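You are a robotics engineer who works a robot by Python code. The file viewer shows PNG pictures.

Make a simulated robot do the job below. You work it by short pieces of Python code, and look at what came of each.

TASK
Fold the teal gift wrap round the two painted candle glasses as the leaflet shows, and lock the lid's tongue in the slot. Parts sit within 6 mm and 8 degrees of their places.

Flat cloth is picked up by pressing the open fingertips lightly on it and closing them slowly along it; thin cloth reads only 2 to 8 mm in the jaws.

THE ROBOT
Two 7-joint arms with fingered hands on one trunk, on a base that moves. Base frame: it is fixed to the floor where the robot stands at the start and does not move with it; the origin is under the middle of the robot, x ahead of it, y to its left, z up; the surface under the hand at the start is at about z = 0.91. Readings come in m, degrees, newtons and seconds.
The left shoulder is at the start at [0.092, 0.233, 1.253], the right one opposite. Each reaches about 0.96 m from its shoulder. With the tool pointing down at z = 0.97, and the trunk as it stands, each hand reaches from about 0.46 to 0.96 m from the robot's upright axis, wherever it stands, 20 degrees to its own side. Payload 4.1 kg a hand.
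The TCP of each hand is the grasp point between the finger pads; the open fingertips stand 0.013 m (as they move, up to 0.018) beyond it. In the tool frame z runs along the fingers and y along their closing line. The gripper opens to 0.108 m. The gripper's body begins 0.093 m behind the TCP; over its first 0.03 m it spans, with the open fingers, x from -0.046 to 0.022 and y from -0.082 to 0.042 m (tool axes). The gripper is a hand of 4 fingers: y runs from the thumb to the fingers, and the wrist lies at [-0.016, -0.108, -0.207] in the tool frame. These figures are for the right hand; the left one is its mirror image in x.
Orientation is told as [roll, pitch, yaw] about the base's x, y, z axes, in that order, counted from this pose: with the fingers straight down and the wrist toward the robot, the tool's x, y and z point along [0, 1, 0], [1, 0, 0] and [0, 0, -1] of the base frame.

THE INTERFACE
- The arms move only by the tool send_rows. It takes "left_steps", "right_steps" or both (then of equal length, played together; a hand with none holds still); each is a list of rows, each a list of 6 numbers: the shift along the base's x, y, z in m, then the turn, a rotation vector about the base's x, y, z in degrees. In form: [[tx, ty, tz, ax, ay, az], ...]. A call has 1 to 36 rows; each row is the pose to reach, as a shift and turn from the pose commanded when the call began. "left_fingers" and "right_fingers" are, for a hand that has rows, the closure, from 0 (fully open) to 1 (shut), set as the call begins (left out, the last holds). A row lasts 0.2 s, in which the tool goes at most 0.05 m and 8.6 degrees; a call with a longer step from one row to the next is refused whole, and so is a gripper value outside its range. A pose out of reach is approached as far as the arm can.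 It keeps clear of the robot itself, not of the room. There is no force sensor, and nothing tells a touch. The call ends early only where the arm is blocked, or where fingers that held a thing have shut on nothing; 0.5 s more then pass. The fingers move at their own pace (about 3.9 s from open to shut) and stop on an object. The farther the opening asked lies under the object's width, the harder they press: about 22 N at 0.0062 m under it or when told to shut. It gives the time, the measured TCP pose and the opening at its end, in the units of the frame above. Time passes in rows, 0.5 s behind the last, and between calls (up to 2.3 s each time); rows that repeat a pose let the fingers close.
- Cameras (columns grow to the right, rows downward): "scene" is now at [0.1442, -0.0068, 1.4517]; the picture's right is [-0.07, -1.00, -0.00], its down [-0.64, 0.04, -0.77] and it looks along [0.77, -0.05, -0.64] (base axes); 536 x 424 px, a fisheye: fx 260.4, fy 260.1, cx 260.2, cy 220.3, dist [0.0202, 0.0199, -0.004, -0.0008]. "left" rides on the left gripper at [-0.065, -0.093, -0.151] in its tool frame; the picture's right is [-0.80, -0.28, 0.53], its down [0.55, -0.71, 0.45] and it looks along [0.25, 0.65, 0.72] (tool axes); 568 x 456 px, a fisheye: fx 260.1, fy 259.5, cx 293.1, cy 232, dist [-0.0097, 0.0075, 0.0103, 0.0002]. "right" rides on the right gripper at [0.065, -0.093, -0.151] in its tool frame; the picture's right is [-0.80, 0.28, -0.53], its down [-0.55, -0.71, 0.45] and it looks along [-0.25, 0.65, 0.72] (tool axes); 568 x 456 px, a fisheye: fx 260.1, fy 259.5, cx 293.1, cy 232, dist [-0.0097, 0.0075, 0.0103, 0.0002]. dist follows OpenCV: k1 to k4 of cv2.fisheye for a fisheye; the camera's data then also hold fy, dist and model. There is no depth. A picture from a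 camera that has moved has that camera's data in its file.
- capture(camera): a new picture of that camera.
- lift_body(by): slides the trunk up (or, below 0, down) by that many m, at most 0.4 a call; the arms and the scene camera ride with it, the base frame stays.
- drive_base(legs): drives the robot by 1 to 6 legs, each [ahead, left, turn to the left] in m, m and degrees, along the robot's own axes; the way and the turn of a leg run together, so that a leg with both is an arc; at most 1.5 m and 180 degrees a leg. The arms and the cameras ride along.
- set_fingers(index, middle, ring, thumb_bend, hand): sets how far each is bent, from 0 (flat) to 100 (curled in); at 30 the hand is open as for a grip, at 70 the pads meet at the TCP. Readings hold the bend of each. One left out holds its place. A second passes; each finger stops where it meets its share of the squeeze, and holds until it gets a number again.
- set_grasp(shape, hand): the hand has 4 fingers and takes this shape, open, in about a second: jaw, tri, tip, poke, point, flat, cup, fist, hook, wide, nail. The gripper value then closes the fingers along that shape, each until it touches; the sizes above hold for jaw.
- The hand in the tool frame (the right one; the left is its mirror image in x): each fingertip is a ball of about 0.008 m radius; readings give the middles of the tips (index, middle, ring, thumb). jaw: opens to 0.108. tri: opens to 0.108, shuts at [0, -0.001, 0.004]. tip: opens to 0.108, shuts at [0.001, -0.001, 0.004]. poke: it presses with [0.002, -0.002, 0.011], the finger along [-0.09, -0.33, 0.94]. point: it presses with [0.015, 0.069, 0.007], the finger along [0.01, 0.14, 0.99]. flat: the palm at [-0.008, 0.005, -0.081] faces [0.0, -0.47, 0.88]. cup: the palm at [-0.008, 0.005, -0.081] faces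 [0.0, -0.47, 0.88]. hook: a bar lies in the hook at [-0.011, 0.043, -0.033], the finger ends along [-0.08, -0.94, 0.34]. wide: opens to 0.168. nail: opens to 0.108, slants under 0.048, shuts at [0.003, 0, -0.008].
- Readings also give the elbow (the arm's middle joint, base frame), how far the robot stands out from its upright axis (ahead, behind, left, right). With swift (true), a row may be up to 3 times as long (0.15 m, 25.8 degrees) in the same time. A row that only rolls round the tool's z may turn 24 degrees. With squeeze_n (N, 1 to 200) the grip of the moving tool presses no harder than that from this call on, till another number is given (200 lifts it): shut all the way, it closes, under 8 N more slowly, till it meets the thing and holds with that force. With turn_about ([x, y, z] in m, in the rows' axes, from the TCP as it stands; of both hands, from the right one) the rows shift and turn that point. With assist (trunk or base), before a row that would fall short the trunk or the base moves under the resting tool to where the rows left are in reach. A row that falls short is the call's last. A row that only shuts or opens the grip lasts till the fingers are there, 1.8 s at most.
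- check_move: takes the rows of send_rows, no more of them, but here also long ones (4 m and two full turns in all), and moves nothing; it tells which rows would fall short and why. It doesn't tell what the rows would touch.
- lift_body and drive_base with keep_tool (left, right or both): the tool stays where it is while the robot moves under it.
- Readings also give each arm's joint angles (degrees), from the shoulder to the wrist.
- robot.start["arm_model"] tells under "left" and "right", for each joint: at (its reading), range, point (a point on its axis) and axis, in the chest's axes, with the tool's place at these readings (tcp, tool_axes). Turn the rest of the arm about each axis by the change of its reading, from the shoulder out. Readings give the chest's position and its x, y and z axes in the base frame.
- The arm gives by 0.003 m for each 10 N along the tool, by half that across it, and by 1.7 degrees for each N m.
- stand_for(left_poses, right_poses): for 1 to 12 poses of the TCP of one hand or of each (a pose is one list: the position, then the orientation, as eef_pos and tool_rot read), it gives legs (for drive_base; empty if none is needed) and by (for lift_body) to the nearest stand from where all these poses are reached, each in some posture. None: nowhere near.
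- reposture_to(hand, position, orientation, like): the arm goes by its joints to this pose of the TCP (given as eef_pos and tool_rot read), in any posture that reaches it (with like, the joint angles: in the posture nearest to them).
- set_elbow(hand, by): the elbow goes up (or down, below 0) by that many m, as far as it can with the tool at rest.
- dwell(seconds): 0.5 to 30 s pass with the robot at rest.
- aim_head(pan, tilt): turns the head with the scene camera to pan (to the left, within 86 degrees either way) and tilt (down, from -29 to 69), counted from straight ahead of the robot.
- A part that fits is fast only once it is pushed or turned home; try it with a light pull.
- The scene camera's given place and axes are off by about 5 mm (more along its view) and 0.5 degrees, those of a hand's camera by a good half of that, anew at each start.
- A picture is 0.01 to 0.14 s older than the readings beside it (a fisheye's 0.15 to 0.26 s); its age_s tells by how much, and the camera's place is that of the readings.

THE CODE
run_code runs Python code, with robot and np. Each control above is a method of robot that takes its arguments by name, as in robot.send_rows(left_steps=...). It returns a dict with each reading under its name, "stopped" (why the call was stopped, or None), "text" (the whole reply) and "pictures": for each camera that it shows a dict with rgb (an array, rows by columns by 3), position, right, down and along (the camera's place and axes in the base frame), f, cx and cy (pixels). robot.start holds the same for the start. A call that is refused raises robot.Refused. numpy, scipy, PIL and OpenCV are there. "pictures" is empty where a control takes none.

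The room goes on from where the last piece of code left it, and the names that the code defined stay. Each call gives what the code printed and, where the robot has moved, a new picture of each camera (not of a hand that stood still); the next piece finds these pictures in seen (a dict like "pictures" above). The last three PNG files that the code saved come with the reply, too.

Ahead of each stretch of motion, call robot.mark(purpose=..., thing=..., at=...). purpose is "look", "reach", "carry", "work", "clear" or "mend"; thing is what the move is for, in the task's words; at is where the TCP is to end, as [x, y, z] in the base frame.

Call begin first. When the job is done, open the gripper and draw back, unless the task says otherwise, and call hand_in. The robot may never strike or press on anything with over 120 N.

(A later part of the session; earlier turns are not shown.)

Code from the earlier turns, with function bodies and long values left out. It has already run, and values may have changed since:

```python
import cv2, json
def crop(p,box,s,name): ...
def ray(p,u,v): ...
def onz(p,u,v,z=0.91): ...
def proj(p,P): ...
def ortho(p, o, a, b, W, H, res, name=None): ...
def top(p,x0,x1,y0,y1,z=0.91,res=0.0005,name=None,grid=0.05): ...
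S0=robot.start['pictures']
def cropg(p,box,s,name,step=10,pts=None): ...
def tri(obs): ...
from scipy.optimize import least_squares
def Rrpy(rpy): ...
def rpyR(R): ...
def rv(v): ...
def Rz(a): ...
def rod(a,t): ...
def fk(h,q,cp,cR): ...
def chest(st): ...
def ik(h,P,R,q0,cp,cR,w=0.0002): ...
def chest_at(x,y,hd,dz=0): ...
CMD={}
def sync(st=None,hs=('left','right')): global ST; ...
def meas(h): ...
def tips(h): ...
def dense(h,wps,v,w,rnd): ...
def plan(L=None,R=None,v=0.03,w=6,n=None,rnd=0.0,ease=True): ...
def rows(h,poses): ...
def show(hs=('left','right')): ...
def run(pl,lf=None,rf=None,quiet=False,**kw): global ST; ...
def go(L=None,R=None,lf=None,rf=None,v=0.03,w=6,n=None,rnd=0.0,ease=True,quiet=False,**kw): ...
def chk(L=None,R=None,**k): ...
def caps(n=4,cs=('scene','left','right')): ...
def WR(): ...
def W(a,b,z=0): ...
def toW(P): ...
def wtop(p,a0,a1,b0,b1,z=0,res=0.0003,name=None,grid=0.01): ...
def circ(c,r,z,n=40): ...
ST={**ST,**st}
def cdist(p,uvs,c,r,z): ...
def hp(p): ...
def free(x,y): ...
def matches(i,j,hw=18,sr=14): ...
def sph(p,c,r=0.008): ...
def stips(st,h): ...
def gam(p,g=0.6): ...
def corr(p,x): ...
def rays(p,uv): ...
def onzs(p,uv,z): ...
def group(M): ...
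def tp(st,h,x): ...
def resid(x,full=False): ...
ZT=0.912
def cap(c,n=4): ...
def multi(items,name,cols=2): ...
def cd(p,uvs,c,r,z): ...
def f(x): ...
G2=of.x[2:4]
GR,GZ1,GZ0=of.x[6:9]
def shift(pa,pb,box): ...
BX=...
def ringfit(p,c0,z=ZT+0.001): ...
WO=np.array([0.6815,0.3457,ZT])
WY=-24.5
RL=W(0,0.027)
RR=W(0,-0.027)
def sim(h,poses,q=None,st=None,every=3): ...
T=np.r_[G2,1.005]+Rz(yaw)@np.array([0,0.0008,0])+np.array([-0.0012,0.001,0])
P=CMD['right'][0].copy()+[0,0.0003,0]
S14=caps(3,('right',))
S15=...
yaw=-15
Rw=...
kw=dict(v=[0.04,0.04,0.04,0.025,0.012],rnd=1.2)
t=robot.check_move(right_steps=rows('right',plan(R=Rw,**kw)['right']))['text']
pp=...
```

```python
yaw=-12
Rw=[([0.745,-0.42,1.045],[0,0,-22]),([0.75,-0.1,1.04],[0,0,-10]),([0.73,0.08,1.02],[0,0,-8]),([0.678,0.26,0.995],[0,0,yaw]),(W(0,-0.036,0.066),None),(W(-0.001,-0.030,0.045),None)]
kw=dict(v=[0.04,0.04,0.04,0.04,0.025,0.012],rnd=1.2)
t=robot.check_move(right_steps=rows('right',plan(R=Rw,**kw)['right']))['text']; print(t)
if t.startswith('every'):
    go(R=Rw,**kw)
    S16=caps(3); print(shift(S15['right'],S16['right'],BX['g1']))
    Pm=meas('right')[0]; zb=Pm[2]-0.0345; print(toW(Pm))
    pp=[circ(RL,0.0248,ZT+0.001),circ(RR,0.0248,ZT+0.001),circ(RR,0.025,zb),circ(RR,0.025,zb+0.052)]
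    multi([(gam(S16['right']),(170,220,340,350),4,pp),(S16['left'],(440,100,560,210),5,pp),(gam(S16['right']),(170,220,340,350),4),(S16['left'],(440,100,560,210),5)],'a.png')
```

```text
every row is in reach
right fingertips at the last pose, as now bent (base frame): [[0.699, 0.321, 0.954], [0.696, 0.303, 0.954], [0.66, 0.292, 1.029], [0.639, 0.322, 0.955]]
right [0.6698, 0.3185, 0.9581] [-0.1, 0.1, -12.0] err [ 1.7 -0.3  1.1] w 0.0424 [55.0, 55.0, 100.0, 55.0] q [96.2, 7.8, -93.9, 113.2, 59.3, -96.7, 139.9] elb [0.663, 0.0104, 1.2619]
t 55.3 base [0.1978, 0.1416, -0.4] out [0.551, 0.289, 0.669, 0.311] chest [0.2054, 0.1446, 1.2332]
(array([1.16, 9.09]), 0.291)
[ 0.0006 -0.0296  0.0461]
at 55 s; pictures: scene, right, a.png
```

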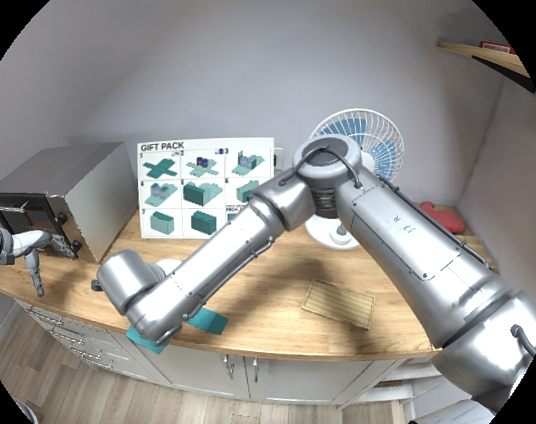

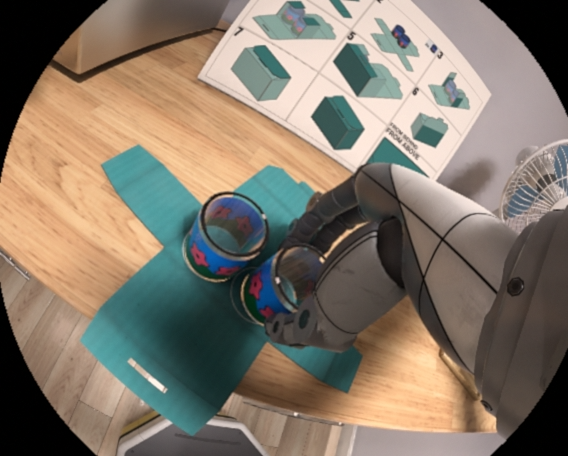

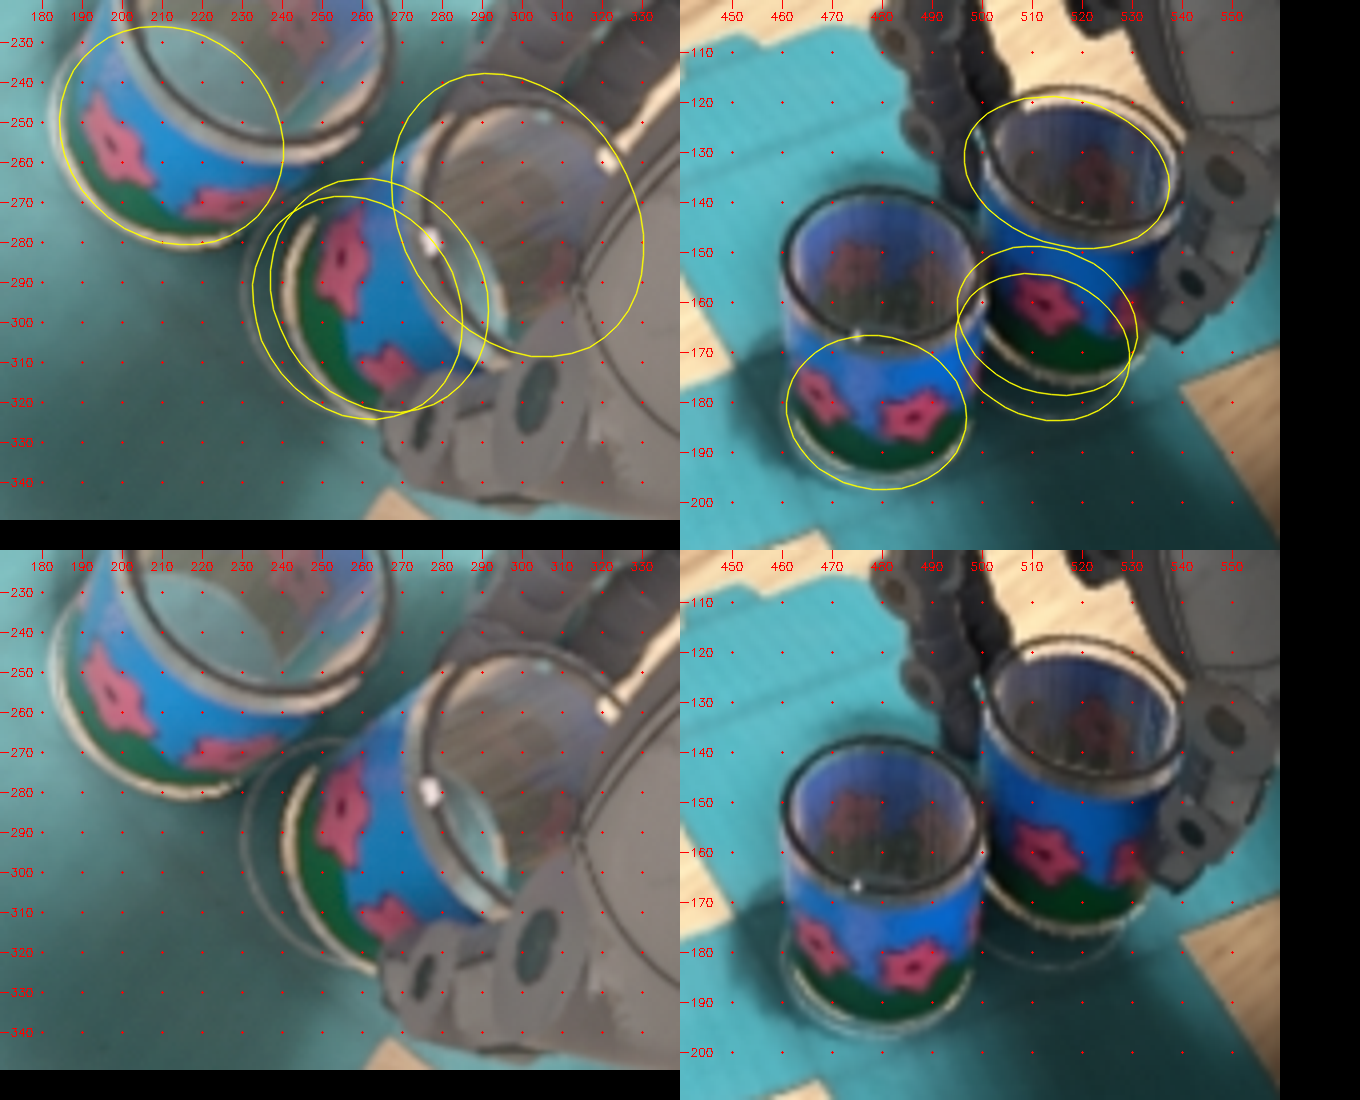

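```python
P=CMD['right'][0]+WR()@np.array([0.0,0.0043,0]); P2=P.copy(); P[2]=0.951; P2[2]=0.9465
go(R=[(P,None),(P2,None)],v=0.004)
S17=caps(3,('right','left')); print(shift(S16['right'],S17['right'],(243,265,270,305)))
multi([(gam(S17['right']),(170,185,340,350),4),(S17['left'],(440,100,560,210),5.6)],'a.png')
```

```text
right [0.6721, 0.3217, 0.9473] [-0.1, 0.1, -12.0] err [ 2.2 -1.   0.8] w 0.0424 [55.0, 55.0, 100.0, 55.0] q [95.4, 6.9, -94.8, 111.9, 58.4, -96.2, 139.9] elb [0.6645, 0.011, 1.2579]
t 56.8 base [0.1978, 0.1416, -0.4] out [0.551, 0.289, 0.669, 0.312] chest [0.2053, 0.1446, 1.2333]
(array([0.63, 0.58]), 0.944)
at 57 s; pictures: scene, right, a.png
```

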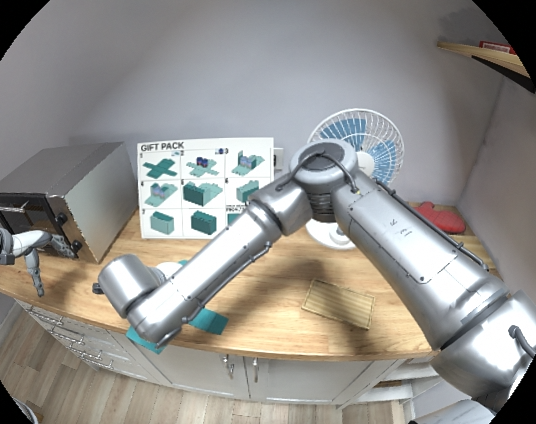

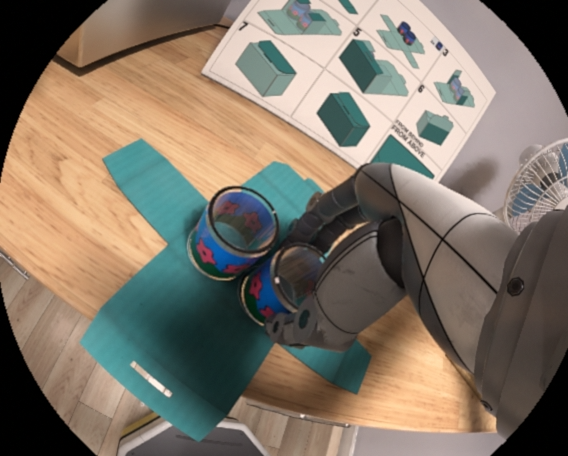

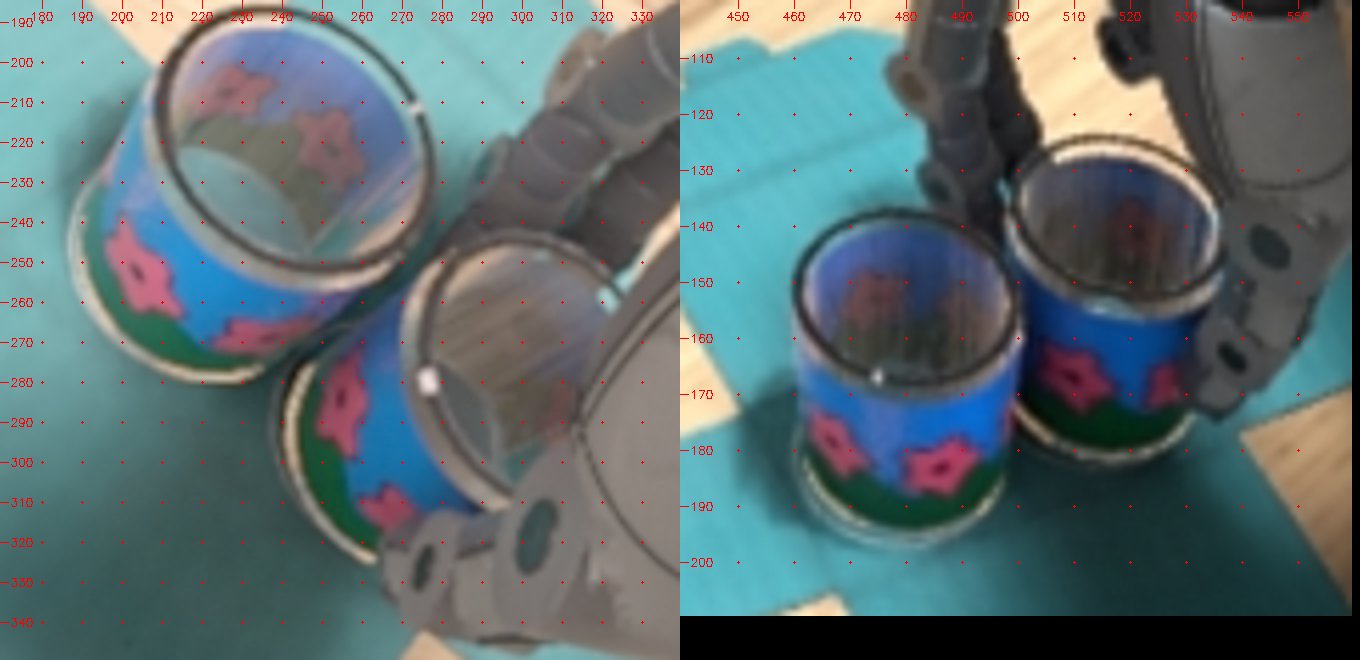

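```python
P=CMD['right'][0]+WR()@np.array([0.0,0.0012,-0.0012])
go(R=[(P,None)],ease=False,n=1,quiet=True)
robot.mark(purpose='clear',thing='second painted candle glass',at=list(map(float,W(0,-0.145,0.09))))
go(R=[(None,None)],rf=0.36,ease=False,n=1)
Rw=[(P+[0,0,0.055],None),(W(0.03,-0.145,0.10),[0,0,-14])]
Lw=[([0.72,0.53,1.03],[0,0,-16]),(W(0,0.15,0.10),[0,0,WY])]
kw=dict(v=0.022,rnd=1)
pl=plan(L=Lw,R=Rw,**kw)
t=robot.check_move(right_steps=rows('right',pl['right']),left_steps=rows('left',pl['left']))['text']; print(t)
if t.startswith('every'):
    run(pl)
    S18=caps(3)
```

```text
right [0.6731, 0.3239, 0.9456] [-0.1, 0.1, -12.0] err [2.7 0.1 0.3] w 0.0685 [45.0, 45.0, 96.0, 45.0] q [95.3, 6.7, -94.9, 111.6, 58.2, -96.1, 139.7] elb [0.6589, 0.0134, 1.255]
t 59.0 base [0.1978, 0.1416, -0.4] out [0.551, 0.289, 0.669, 0.312] chest [0.2053, 0.1447, 1.2332]
every row is in reach
left fingertips at the last pose, as now bent (base frame): [[0.796, 0.45, 1.007], [0.805, 0.467, 1.007], [0.812, 0.483, 1.011], [0.691, 0.515, 1.009]]
right fingertips at the last pose, as now bent (base frame): [[0.693, 0.2, 1.009], [0.689, 0.181, 1.009], [0.637, 0.176, 1.074], [0.607, 0.206, 1.01]]
left [0.7446, 0.4829, 1.012] [-0.3, 0.0, -24.3] err [0.9 0.7 0. ] w 0.1076 [30.0, 30.0, 30.0, 30.0] q [52.0, 92.7, -57.8, 112.4, -93.2, 42.7, -167.5] elb [0.3923, 0.7441, 1.2897]
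right [0.651, 0.1997, 1.0114] [-0.2, -0.3, -14.1] err [ 2.3 -1.6 -0.6] w 0.0688 [45.0, 45.0, 95.0, 44.0] q [97.1, 24.7, -91.0, 135.8, 62.5, -102.6, 145.5] elb [0.673, -0.0956, 1.3039]
t 61.7 base [0.1978, 0.1416, -0.4] out [0.626, 0.289, 0.682, 0.316] chest [0.2048, 0.1443, 1.2316]
at 62 s; pictures: scene, right, left
```

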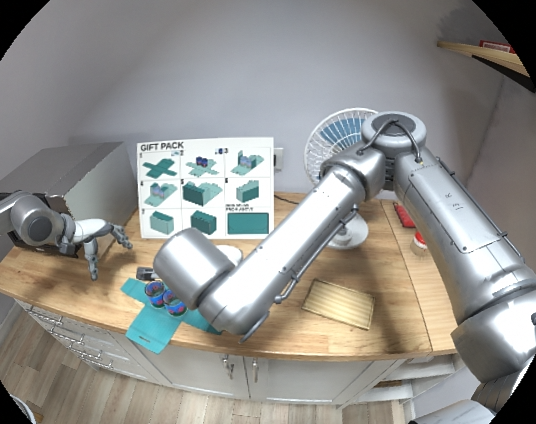

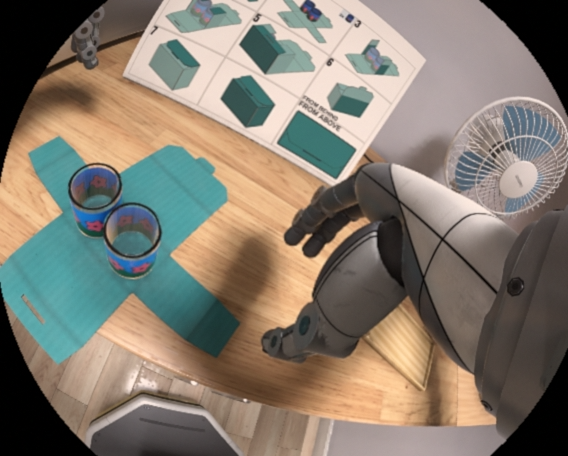

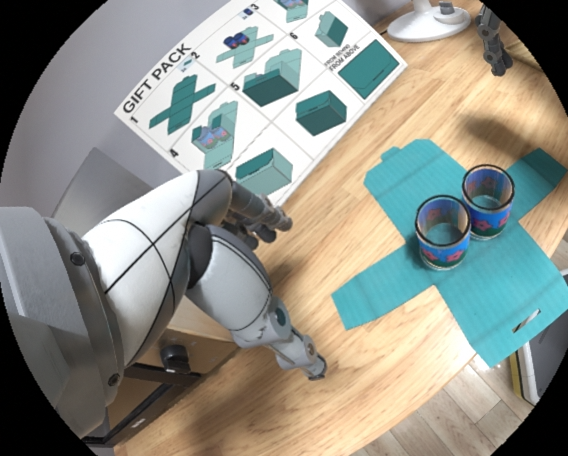

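```python
def leg_to(x,y,hd):
    bx,by,bh=ST['robot x, y, heading']; d=(Rz(-bh)@np.array([x-bx,y-by,0]))[:2]; th=np.radians(hd-bh)
    A=np.eye(2) if abs(th)<1e-4 else np.array([[np.sin(th),-(1-np.cos(th))],[1-np.cos(th),np.sin(th)]])/th
    return [*map(float,np.linalg.solve(A,d)),float(hd-bh)]
B=W(-0.615,0); lg=leg_to(B[0],B[1],WY); print(B,lg)
robot.mark(purpose='reach',thing='end flaps of the gift wrap',at=list(map(float,W(0,-0.148,0.004))))
st=robot.drive_base(legs=[lg],keep_tool='both'); print(st['stopped']); ST={**ST,**st}; show(); sync()
```

```text
[0.1219 0.6007 0.912 ] [-0.1744076914825443, 0.4351717320316858, -24.1]
None
left [0.7412, 0.479, 1.0107] [0.0, 0.2, -23.7] err [-2.5 -3.2 -1.3] w 0.1076 [30.0, 30.0, 30.0, 30.0] q [71.1, 57.3, -60.5, 109.8, -125.1, 79.9, -112.4] elb [0.6646, 0.869, 1.2327]
right [0.649, 0.1931, 1.0126] [0.0, 0.1, -13.4] err [ 0.3 -8.2  0.6] w 0.0688 [45.0, 45.0, 95.0, 44.0] q [89.2, 62.7, -98.4, 122.1, 47.6, -56.5, 86.3] elb [0.278, -0.0002, 1.3193]
t 71.2 base [0.1197, 0.5898, -23.6] out [0.725, 0.289, 0.546, 0.555] chest [0.1225, 0.589, 1.2321]
at 71 s; pictures: scene, right, left
```

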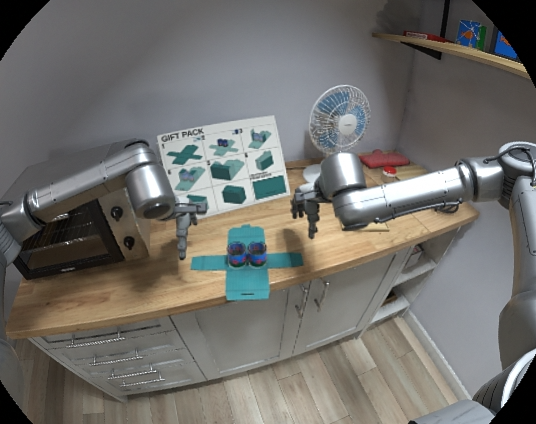

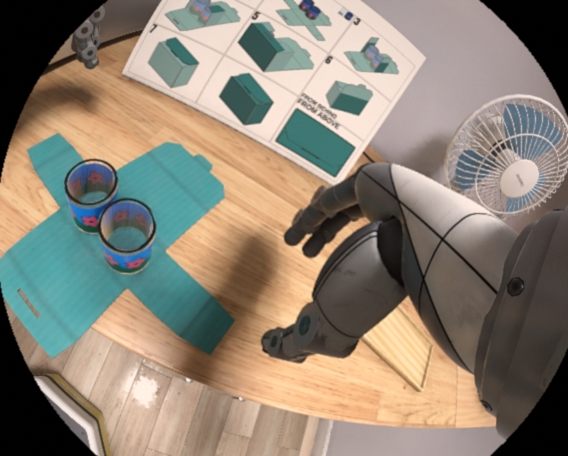

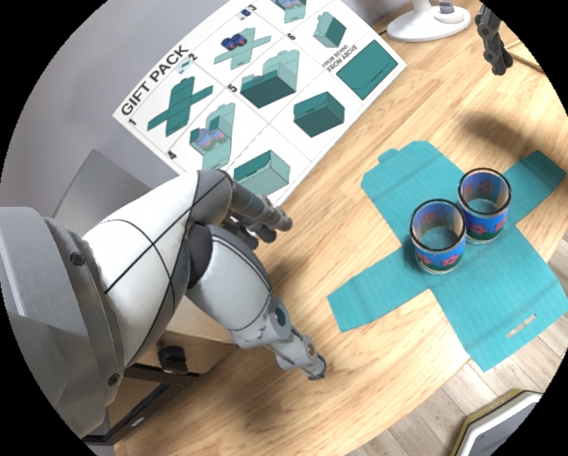

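```python
TH=0.0012
DIM=dict(A=0.0295,B=0.0555,E=0.0665,EF=0.034,EW=0.0272,ET=0.0222,F=0.068,FF=0.0275,K=0.0695,L=0.047,T=0.012,S0=0.0095,S1=0.0135)
ANG=dict(r=0,rf=0,l=0,lf=0,f=0,ff=0,k=0,lid=0,t=0)
def chain(side,angs,lens,s,w):
    # point at distance s along the last panel, w across; in wrap frame
    d={'r':(0,-1),'l':(0,1),'f':(-1,0),'k':(1,0)}[side]; u=DIM['B'] if side in'rl' else DIM['A']; z=TH; t=0
    for a,L in zip(angs,list(lens)+[s]):
        t+=np.radians(a); u+=L*np.cos(t); z+=L*np.sin(t)
    return np.array([d[0]*u+abs(d[1])*w,d[1]*u+abs(d[0])*w,z])
def model(A=None,world=True,pose=None):
    A={**ANG,**(A or {})}; D=DIM; o={}
    o['base']=[np.array([a*D['A'],b*D['B'],TH]) for a,b in((1,1),(1,-1),(-1,-1),(-1,1))]
    def P(side,angs,lens,pr): return [chain(side,angs,lens,s_,w) for s_,w in pr+[(s_,-w) for s_,w in pr[::-1]]]
    for sd in'rl':
        o[sd]=P(sd,[A[sd]],[],[(0,D['EW']),(D['E'],D['EW'])]); o[sd+'f']=P(sd,[A[sd],A[sd+'f']],[D['E']],[(0,D['EW']),(D['EF'],D['ET'])])
    o['f']=P('f',[A['f']],[],[(0,D['B']),(D['F'],D['B'])]); o['ff']=P('f',[A['f'],A['ff']],[D['F']],[(0,D['B']),(D['FF'],D['B']-0.005)])
    o['slot']=P('f',[A['f'],A['ff']],[D['F']],[(D['S0'],0.0162),(D['S1'],0.0162)])
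    o['k']=P('k',[A['k']],[],[(0,D['B']),(D['K'],D['B'])]); o['lid']=P('k',[A['k'],A['lid']],[D['K']],[(0,D['B']),(D['L']-0.014,D['B']),(D['L'],D['B']-0.014)])
    o['t']=P('k',[A['k'],A['lid'],A['t']],[D['K'],D['L']],[(0,0.015),(D['T']*0.45,0.0145),(D['T'],0.0105)])
    O,R=(WO,WR()) if pose is None else (WO+WR()@np.array(pose[:3]),Rz(WY+pose[3]))
    return {k:(O+np.array(v)@R.T if world else np.array(v)) for k,v in o.items()}
def autobox(p,P,m=12):
    uv=proj(p,np.vstack(P)); H,Wd=p['rgb'].shape[:2]
    return (max(0,int(uv[:,0].min()-m)),max(0,int(uv[:,1].min()-m)),min(Wd,int(uv[:,0].max()+m)),min(H,int(uv[:,1].max()+m)))
def view(p,name,A=None,keys=None,extra=(),size=1100,over=True,g=0.75,m=12):
    Mo=model(A); b=autobox(p,[Mo[k] for k in(keys or Mo)],m); sc=size/max(b[2]-b[0],b[3]-b[1])
    cropg(gam(p,g),b,sc,name,pts=(list(Mo.values()) if over else [])+list(extra),step=10 if sc>4 else 20)
S19=caps(4)
gl=[circ(c,0.025,z) for c in(RL,RR) for z in(ZT+0.002,ZT+0.054)]
view(S19['left'],'a.png',extra=gl); view(S19['right'],'b.png',extra=gl); view(S19['scene'],'c.png',extra=gl)
```

```text
at 71 s; pictures: a.png, b.png, c.png
```

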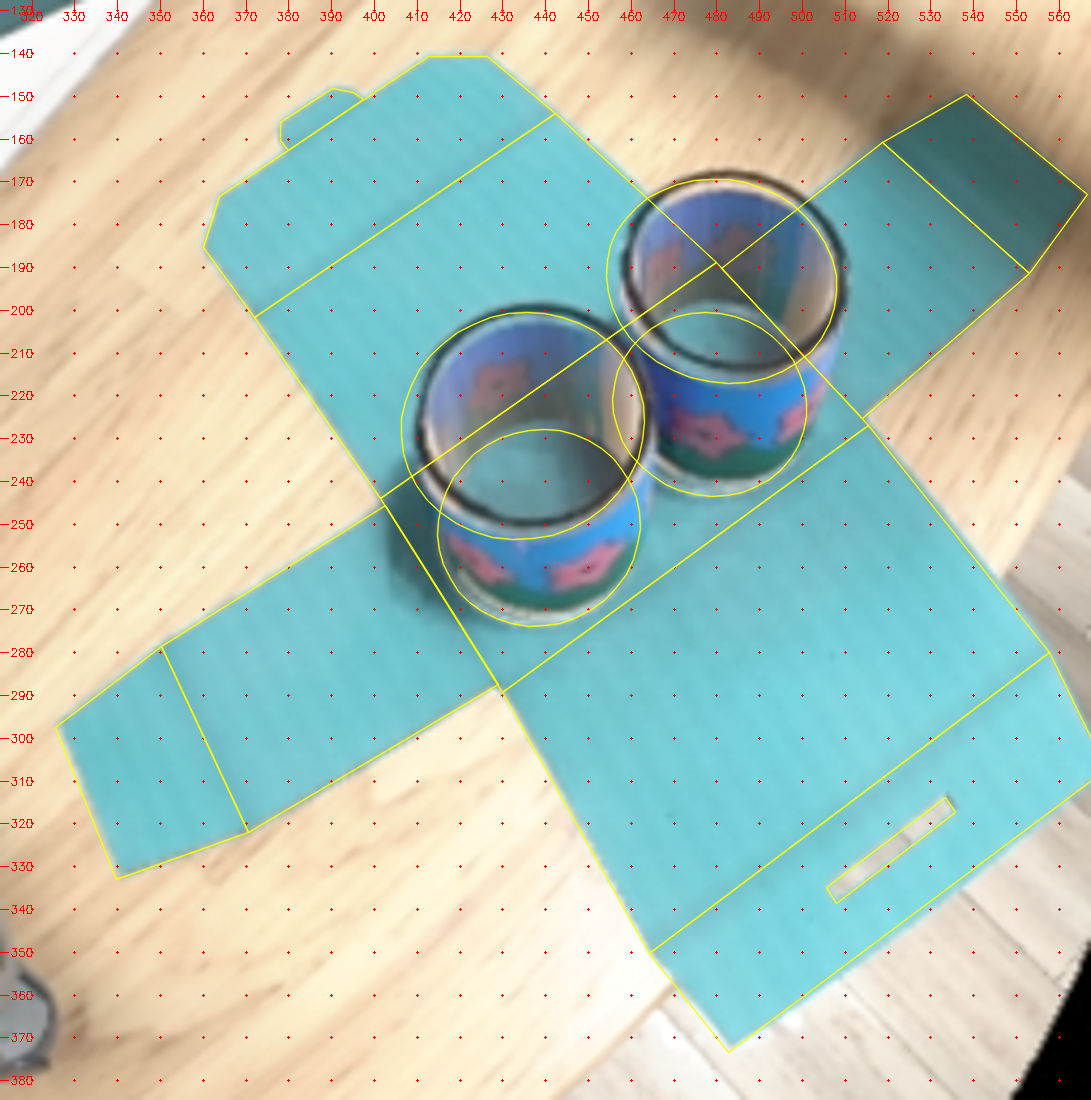

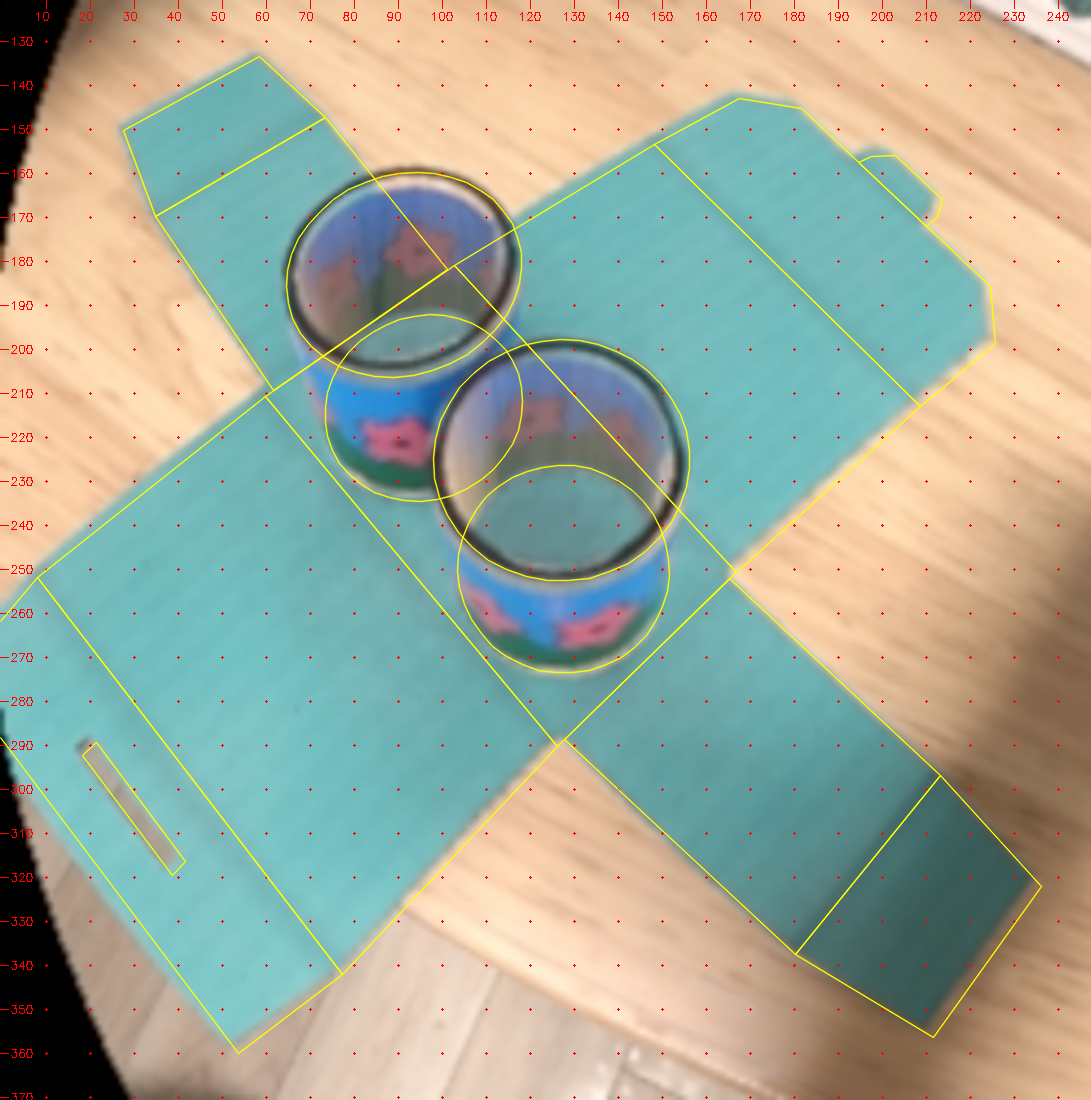

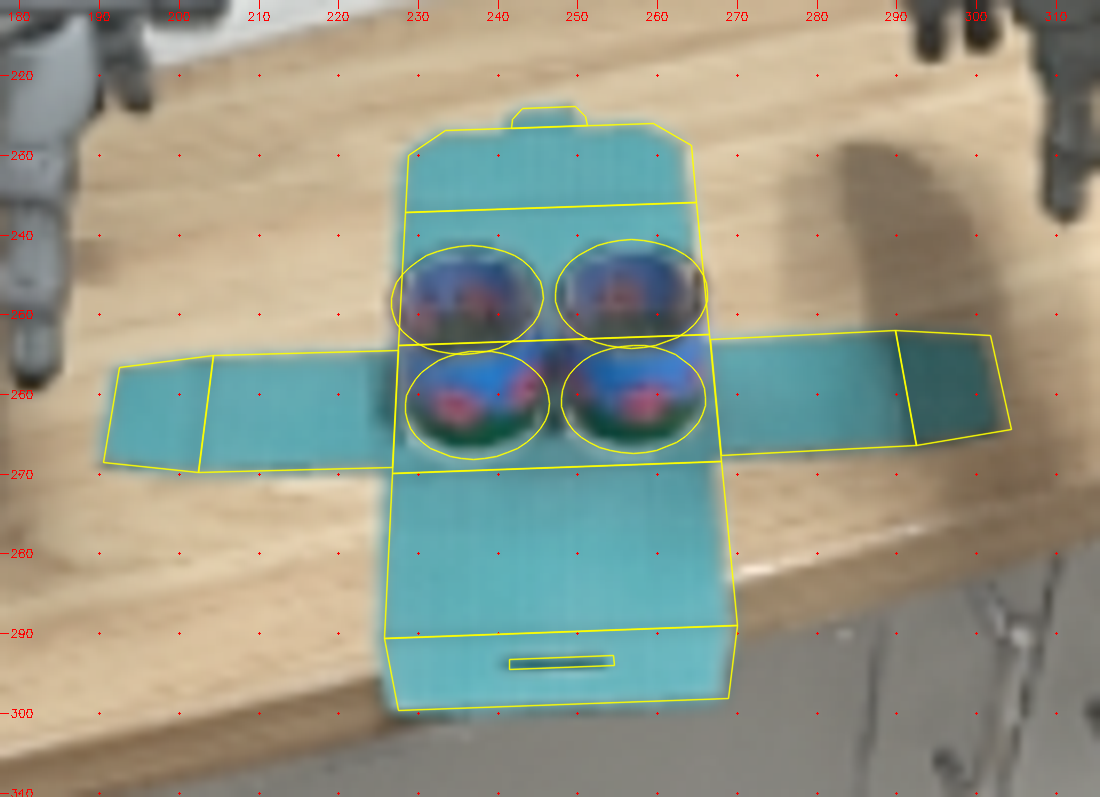

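```python
WO=WO+WR()@np.array([0,0.0008,0])
def O(roll=0,pitch=0,yaw=0): return Rz(WY)@Rrpy([roll,pitch,yaw])
robot.mark(purpose='reach',thing='end flaps of the gift wrap',at=list(map(float,W(0,-0.150,0.008))))
for h in('right','left'):
    st=robot.set_grasp(shape='nail',hand=h); ST={**ST,**st}; print(ST[h+'_fingertips'])
go(L=[(W(0,0.150,0.028),O())],R=[(W(0,-0.150,0.028),O())],lf=0.56,rf=0.56,v=0.011,squeeze_n=200)
for h in('right','left'): print(ST[h+'_fingertips'])
S20=caps(4)
def tipview(S,name,sc=(5,8),g=0.7,A=None,m=0.02):
    it=[]
    for h,o_ in(('left','right'),('right','left')):
        T=tips(h)[[0,3]]
        for c in(h,o_):
            p=S[c]; b=autobox(p,[sph(p,t,m) for t in T],3)
            if b[2]-b[0]<5 or b[3]-b[1]<5: continue
            it.append((gam(p,g),b,600/max(b[2]-b[0],b[3]-b[1]),[[t] for t in T]))
    multi(it,name)
tipview(S20,'a.png')
```

```text
[[0.0002, 0.0604, 0.0031], [-0.0084, -0.0043, -0.0486], [-0.0267, -0.0068, -0.0602], [-0.0067, -0.0609, 0.0014]]
[[-0.0011, 0.0614, 0.0032], [0.0104, -0.0027, -0.0469], [0.0268, -0.009, -0.0557], [0.0071, -0.0609, 0.0021]]
left [0.7449, 0.4824, 0.9404] [0.0, -0.2, -24.2] err [ 0.9 -0.5  0.4] w 0.0483 [58.0, 93.0, 95.0, 31.0] q [65.3, 55.7, -63.9, 108.8, -132.3, 74.4, -111.0] elb [0.6575, 0.8744, 1.1931]
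right [0.6211, 0.2119, 0.9394] [0.2, 0.1, -24.3] err [ 1.5  2.  -0.6] w 0.0475 [58.0, 93.0, 95.0, 31.0] q [80.8, 58.0, -100.2, 124.9, 35.3, -67.1, 104.1] elb [0.2889, 0.0015, 1.2646]
t 76.1 base [0.1197, 0.5897, -23.6] out [0.687, 0.289, 0.547, 0.547] chest [0.1227, 0.5889, 1.2321]
[[0.0002, 0.0309, -0.008], [-0.0105, -0.0038, -0.0508], [-0.0259, -0.0089, -0.059], [-0.0021, -0.0317, -0.0094]]
[[0.0004, 0.0318, -0.0084], [0.0101, -0.0038, -0.0505], [0.0264, -0.008, -0.0588], [0.0024, -0.032, -0.0092]]
at 76 s; pictures: scene, right, left, a.png
```

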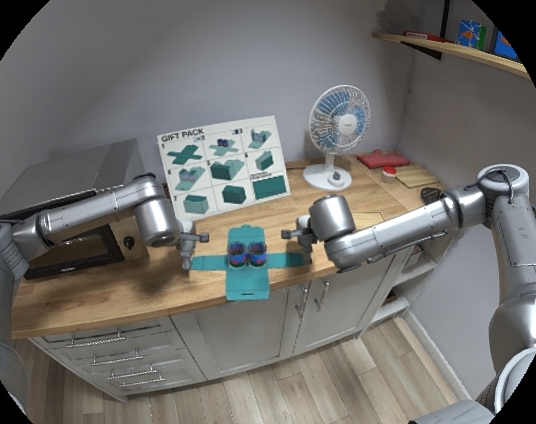

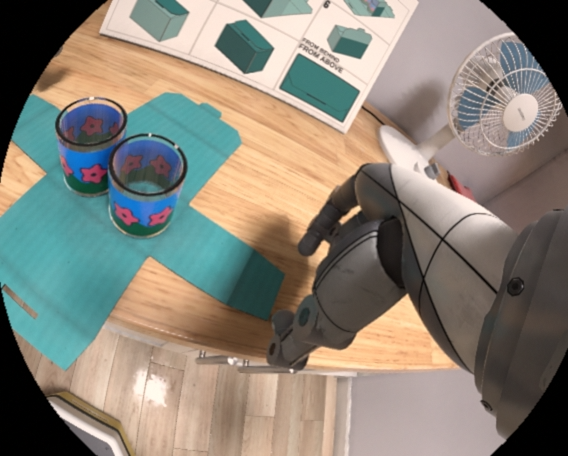

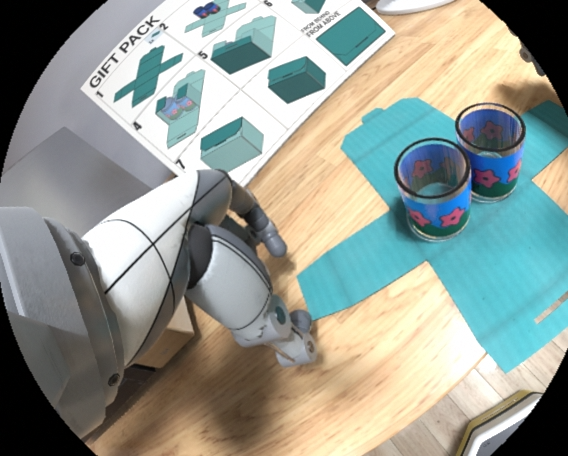

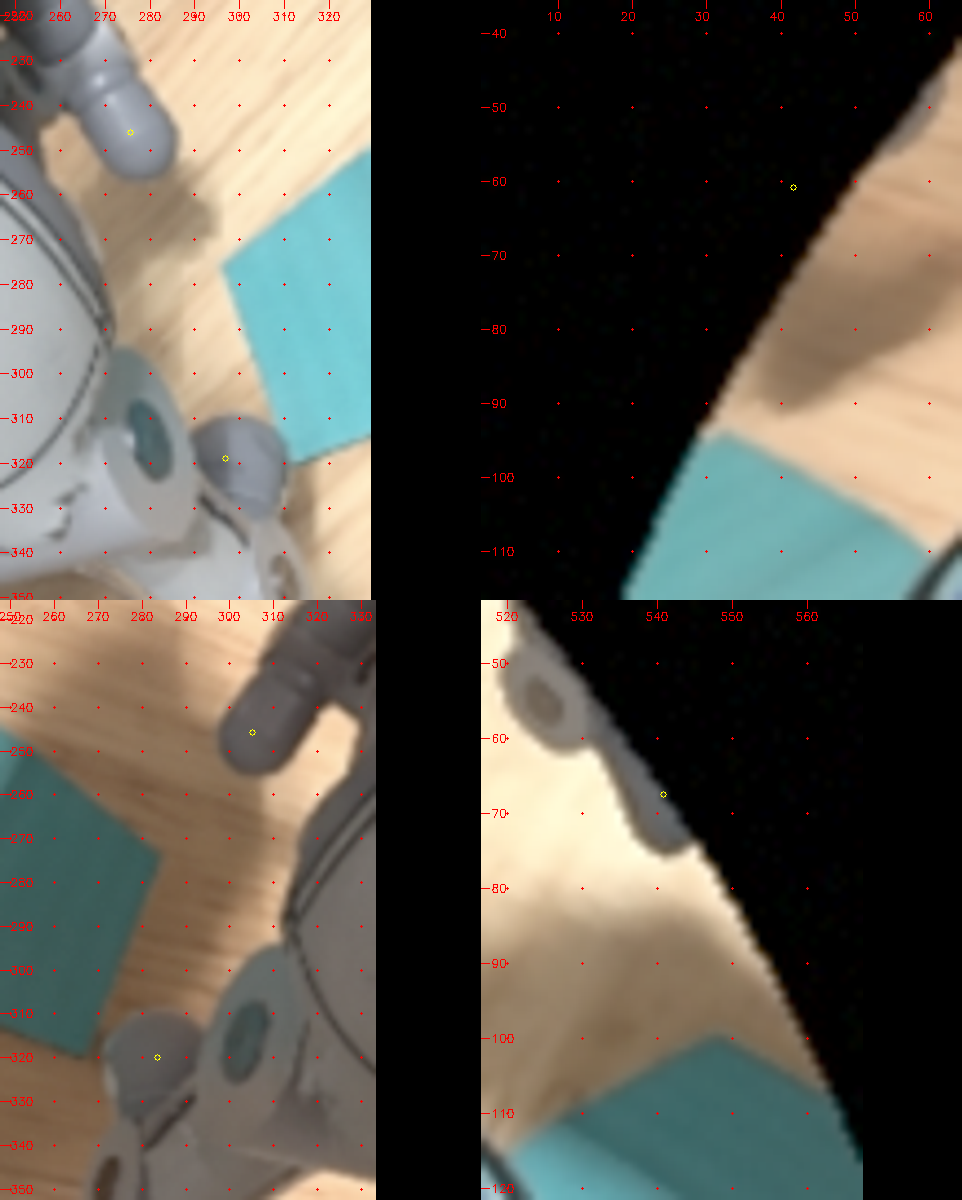

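```python
go(L=[(W(-0.001,0.146,0.010),None),(W(-0.001,0.146,0.0),None)],R=[(W(-0.0005,-0.1475,0.010),None),(W(-0.0005,-0.1475,0.0),None)],v=[0.009,0.004])
def ft():
    for h in('left','right'): print(h,'tcp',(toW(meas(h)[0])*1000).round(1),'tool',(np.array(ST[h+'_fingertips'])[[0,3]]*1000).round(1).tolist(),'W',(toW(tips(h)[[0,3]])*1000).round(1).tolist())
ft()
S21=caps(4)
def tv(S,name,g=0.7,m=0.028,over=False,A=None,hs=('left','right'),idx=(0,3),sz=620):
    it=[]
    for h in hs:
        T=tips(h)[list(idx)]; p=S[h]; b=autobox(p,[sph(p,t,m) for t in T],3)
        it.append((gam(p,g),b,sz/(b[2]-b[0]),[[t] for t in T]+(list(model(A).values()) if over else [])))
    multi(it,name,cols=len(hs))
tv(S21,'a.png')
```

```text
left [0.7415, 0.4797, 0.914] [0.0, -0.1, -24.2] err [0. 0. 2.] w 0.0483 [58.0, 93.0, 95.0, 31.0] q [63.4, 54.0, -65.3, 107.9, -135.5, 73.2, -109.7] elb [0.6584, 0.8712, 1.1789]
right [0.6218, 0.2137, 0.9121] [0.2, 0.1, -24.3] err [1.6 1.3 0.1] w 0.0475 [58.0, 93.0, 95.0, 31.0] q [77.7, 56.1, -100.6, 123.0, 31.9, -66.8, 105.0] elb [0.2984, 0.0075, 1.2427]
t 77.8 base [0.1197, 0.5897, -23.6] out [0.685, 0.289, 0.542, 0.543] chest [0.1228, 0.5888, 1.2322]
left tcp [ -1. 146.   2.] tool [[0.4, 31.8, -8.4], [2.4, -32.0, -9.2]] W [[30.8, 146.6, 10.5], [-33.0, 148.2, 11.1]]
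right tcp [   0.4 -145.7    0.1] tool [[0.2, 30.9, -8.0], [-2.1, -31.7, -9.4]] W [[31.3, -145.4, 8.0], [-31.3, -147.9, 9.5]]
at 78 s; pictures: scene, right, left, a.png
```

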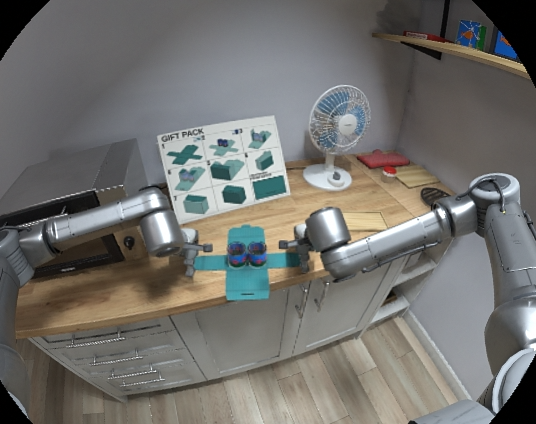

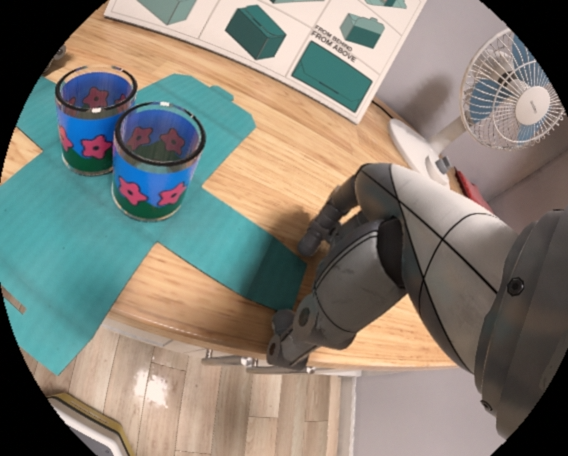

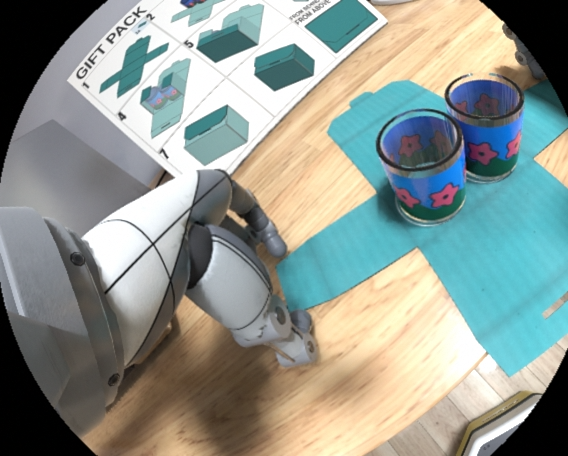

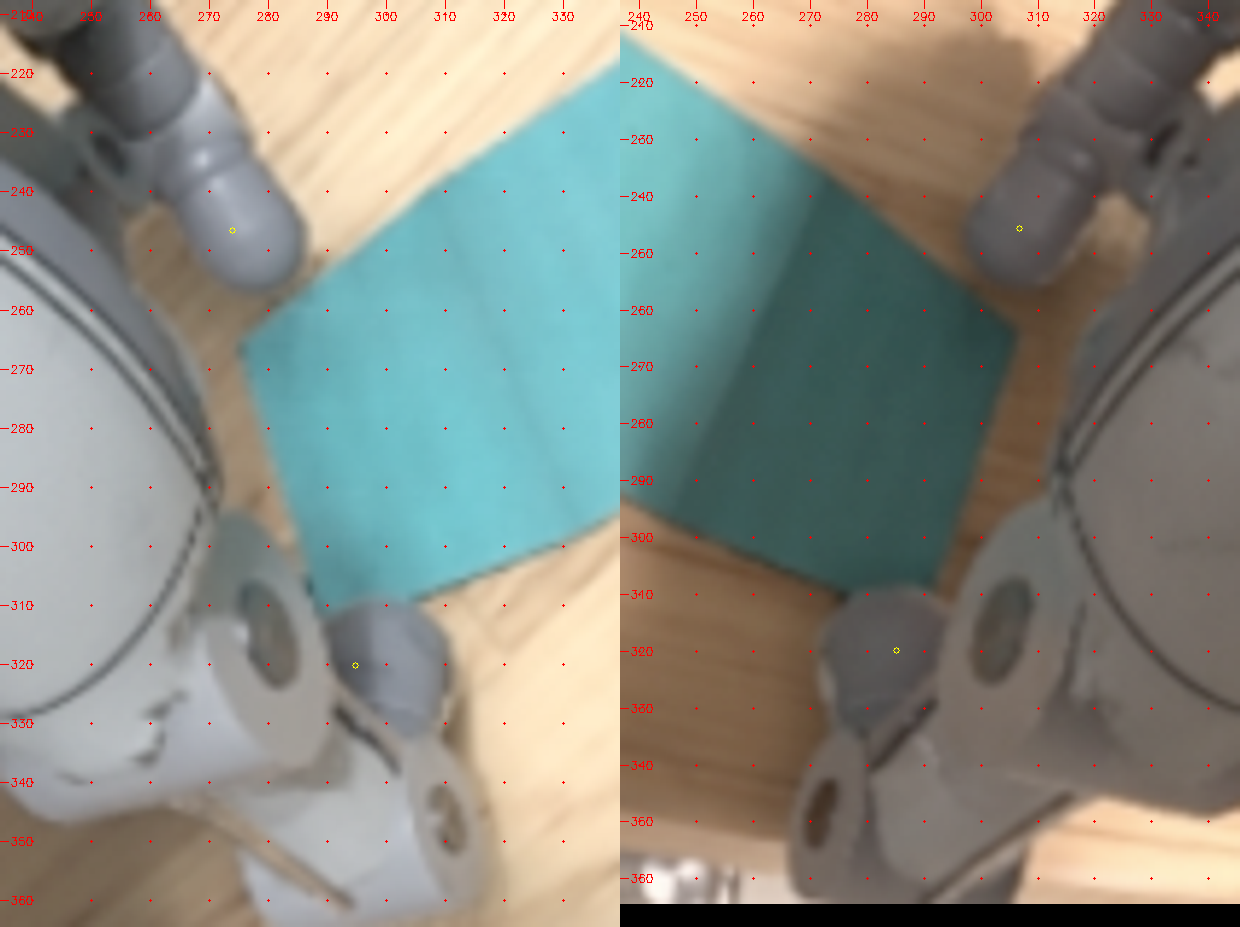

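```python
CAMT={}
for h in('left','right'):
    acc=[]
    p=S0[h]; R_=Rrpy(robot.start[h+'_tool_rot']); P_=np.array(robot.start[h+'_eef_pos'])
    CAMT[h]=(R_.T@(p['position']-P_),R_.T@np.array([p['right'],p['down'],p['along']]).T); print(CAMT[h][0])
def tcp_of(p,h):
    q=p['raw']; Rc=np.array([q['right'],q['down'],q['along']]).T; R_=Rc@CAMT[h][1].T; return q['position']-R_@CAMT[h][0],R_
def teal(p):
    I=p['rgb'].astype(np.float32); return (I[...,1]+I[...,2]-2*I[...,0])/(I.sum(2)+30)
OUT={'r':[0,2],'l':[0,2],'rf':[0,1,2],'lf':[0,1,2],'f':[0,2],'ff':[0,1,2],'k':[0,2],'lid':[0,1,3,4],'t':[2]}
def samples(Mo,keys,n=12):
    P=[];Q=[];C=[]
    for k in keys:
        v=Mo[k]
        for e in OUT[k]:
            for t in np.linspace(0.1,0.9,n): P.append(v[e]+(v[e+1]-v[e])*t); Q.append(v[e]+(v[e+1]-v[e])*(t+0.02)); C.append(v.mean(0))
    return np.array(P),np.array(Q),np.array(C)
def findedges(p,Mo,keys,sr):
    P,Q,C=samples(Mo,keys); a,b,c=proj(p,P),proj(p,Q),proj(p,C); d=b-a; nrm=np.c_[d[:,1],-d[:,0]]; nrm/=np.linalg.norm(nrm,axis=1)[:,None]+1e-12
    nrm*=np.sign(((a-c)*nrm).sum(1))[:,None]
    ss=np.arange(-sr-3,sr+3.01,0.25); U=(a[:,None]+nrm[:,None]*ss[None,:,None]).astype(np.float32)
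    T=cv2.remap(teal(p),U[...,0],U[...,1],cv2.INTER_LINEAR); I=cv2.remap(p['rgb'].astype(np.float32),U[...,0],U[...,1],cv2.INTER_LINEAR)
    ok=np.zeros(len(P),bool); E=a.copy()
    for i in range(len(P)):
        best=None
        for j in range(12,len(ss)-12):
            if T[i,j]>=0.08>T[i,j+1] and T[i,j-10]>0.2 and T[i,j+11]<0.02 and I[i,j+11].sum()>120 and I[i,j-10,1]>0.85*I[i,j-10,2] and I[i,j+11,0]>1.08*I[i,j+11,2]:
                if best is None or abs(ss[j])<abs(ss[best]): best=j
        if best is not None:
            y=I[i,best-11:best+12,0]; m=(y[0]+y[-1])/2; k=np.argmax(y>m)
            if 0<k and y[-1]-y[0]>25: E[i]=a[i]+nrm[i]*(ss[best-11+k-1]+0.25*(m-y[k-1])/(y[k]-y[k-1])); ok[i]=True
    return E,nrm,ok
def fitpose(p,keys=None,free=(),A=None,fz=True):
    keys=keys or list(OUT); A={**ANG,**(A or {})}; x=np.r_[0,0,0,0,[A[k] for k in free]].astype(float)
    mk=lambda x:model({**A,**dict(zip(free,x[4:]))},pose=np.r_[x[:3]/1000,x[3]])
    for sr in(7,4,2.5):
        E,nrm,ok=findedges(p,mk(x),keys,sr); x0=x.copy()
        o=least_squares(lambda x:np.r_[((proj(p,samples(mk(x),keys)[0])-E)*nrm).sum(1)[ok],x[2]*(0.05 if fz else 5),(x-x0)*0.02],x,loss='soft_l1',f_scale=0.4); x=o.x
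    return x,int(ok.sum()),round(float(np.median(np.abs(o.fun))),2)
def rel(S,h,**k):
    x,n,e=fitpose(S[h],**k); P,R_=tcp_of(S[h],h); Pw=(toW(P)-x[:3]/1000)@Rz(x[3])
    print(h,'fit',x.round(2),n,e,'tcp by reading',(toW(P)*1000).round(1),'tcp by sight',(Pw*1000).round(1),'cmd',(toW(CMD[h][0])*1000).round(1)); return x,Pw
for S in(S19,S20,S21):
    for h in('left','right'): rel(S,h)
```

```text
[-0.0629 -0.0928 -0.1522]
[ 0.0647 -0.0936 -0.1513]
left fit [ 0.13 -1.19 -0.04  0.07] 236 0.18 tcp by reading [ -1.2 142.1  99.7] tcp by sight [ -1.2 143.3  99.7] cmd [ -1. 146.   0.]
right fit [-0.13  1.14  0.26  0.16] 241 0.19 tcp by reading [  35.7 -152.2   99.2] tcp by sight [  35.4 -153.5   99. ] cmd [  -0.5 -147.5    0. ]
left fit [-0.13  2.83 -0.54 -0.05] 189 0.24 tcp by reading [  0.  149.8  28.5] tcp by sight [  0. 147.  29.] cmd [ -1. 146.   0.]
right fit [-0.59  2.08 -0.02  0.04] 198 0.24 tcp by reading [   1.7 -148.9   26.4] tcp by sight [   2.2 -150.9   26.4] cmd [  -0.5 -147.5    0. ]
left fit [ 0.18  1.82 -2.64 -0.02] 166 0.29 tcp by reading [ -0.8 145.3  -0.1] tcp by sight [ -1.  143.5   2.5] cmd [ -1. 146.   0.]
right fit [-0.73  1.02 -0.76  0.12] 168 0.28 tcp by reading [   1.3 -146.1   -1.5] tcp by sight [   1.7 -147.2   -0.8] cmd [  -0.5 -147.5    0. ]
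at 78 s; pictures: none, as the robot has not moved
```

```python
CAMT['left']=(np.array([-0.065,-0.093,-0.151]),CAMT['left'][1]); CAMT['right']=(np.array([0.065,-0.093,-0.151]),CAMT['right'][1])
FB={'left':{'idx':(260,224,278,246),'thumb':(298,335,316,360)},'right':{'idx':(304,224,322,246),'thumb':(268,338,286,362)}}
def defl(Sa,Sb,hs=('left','right')):
    for h in hs: print(h,{k:shift(Sa[h],Sb[h],b) for k,b in FB[h].items()})
defl(S20,S21)
multi([(gam(S21['left']),(500,10,568,100),9),(gam(S21['right']),(20,20,88,100),9)],'a.png')
```

```text
left {'idx': (array([-0.34,  0.24]), 0.936), 'thumb': (array([-0.33, -0.11]), 0.964)}
right {'idx': (array([-0.35,  0.17]), 0.806), 'thumb': (array([-0.07, -0.08]), 0.885)}
at 78 s; pictures: a.png
```

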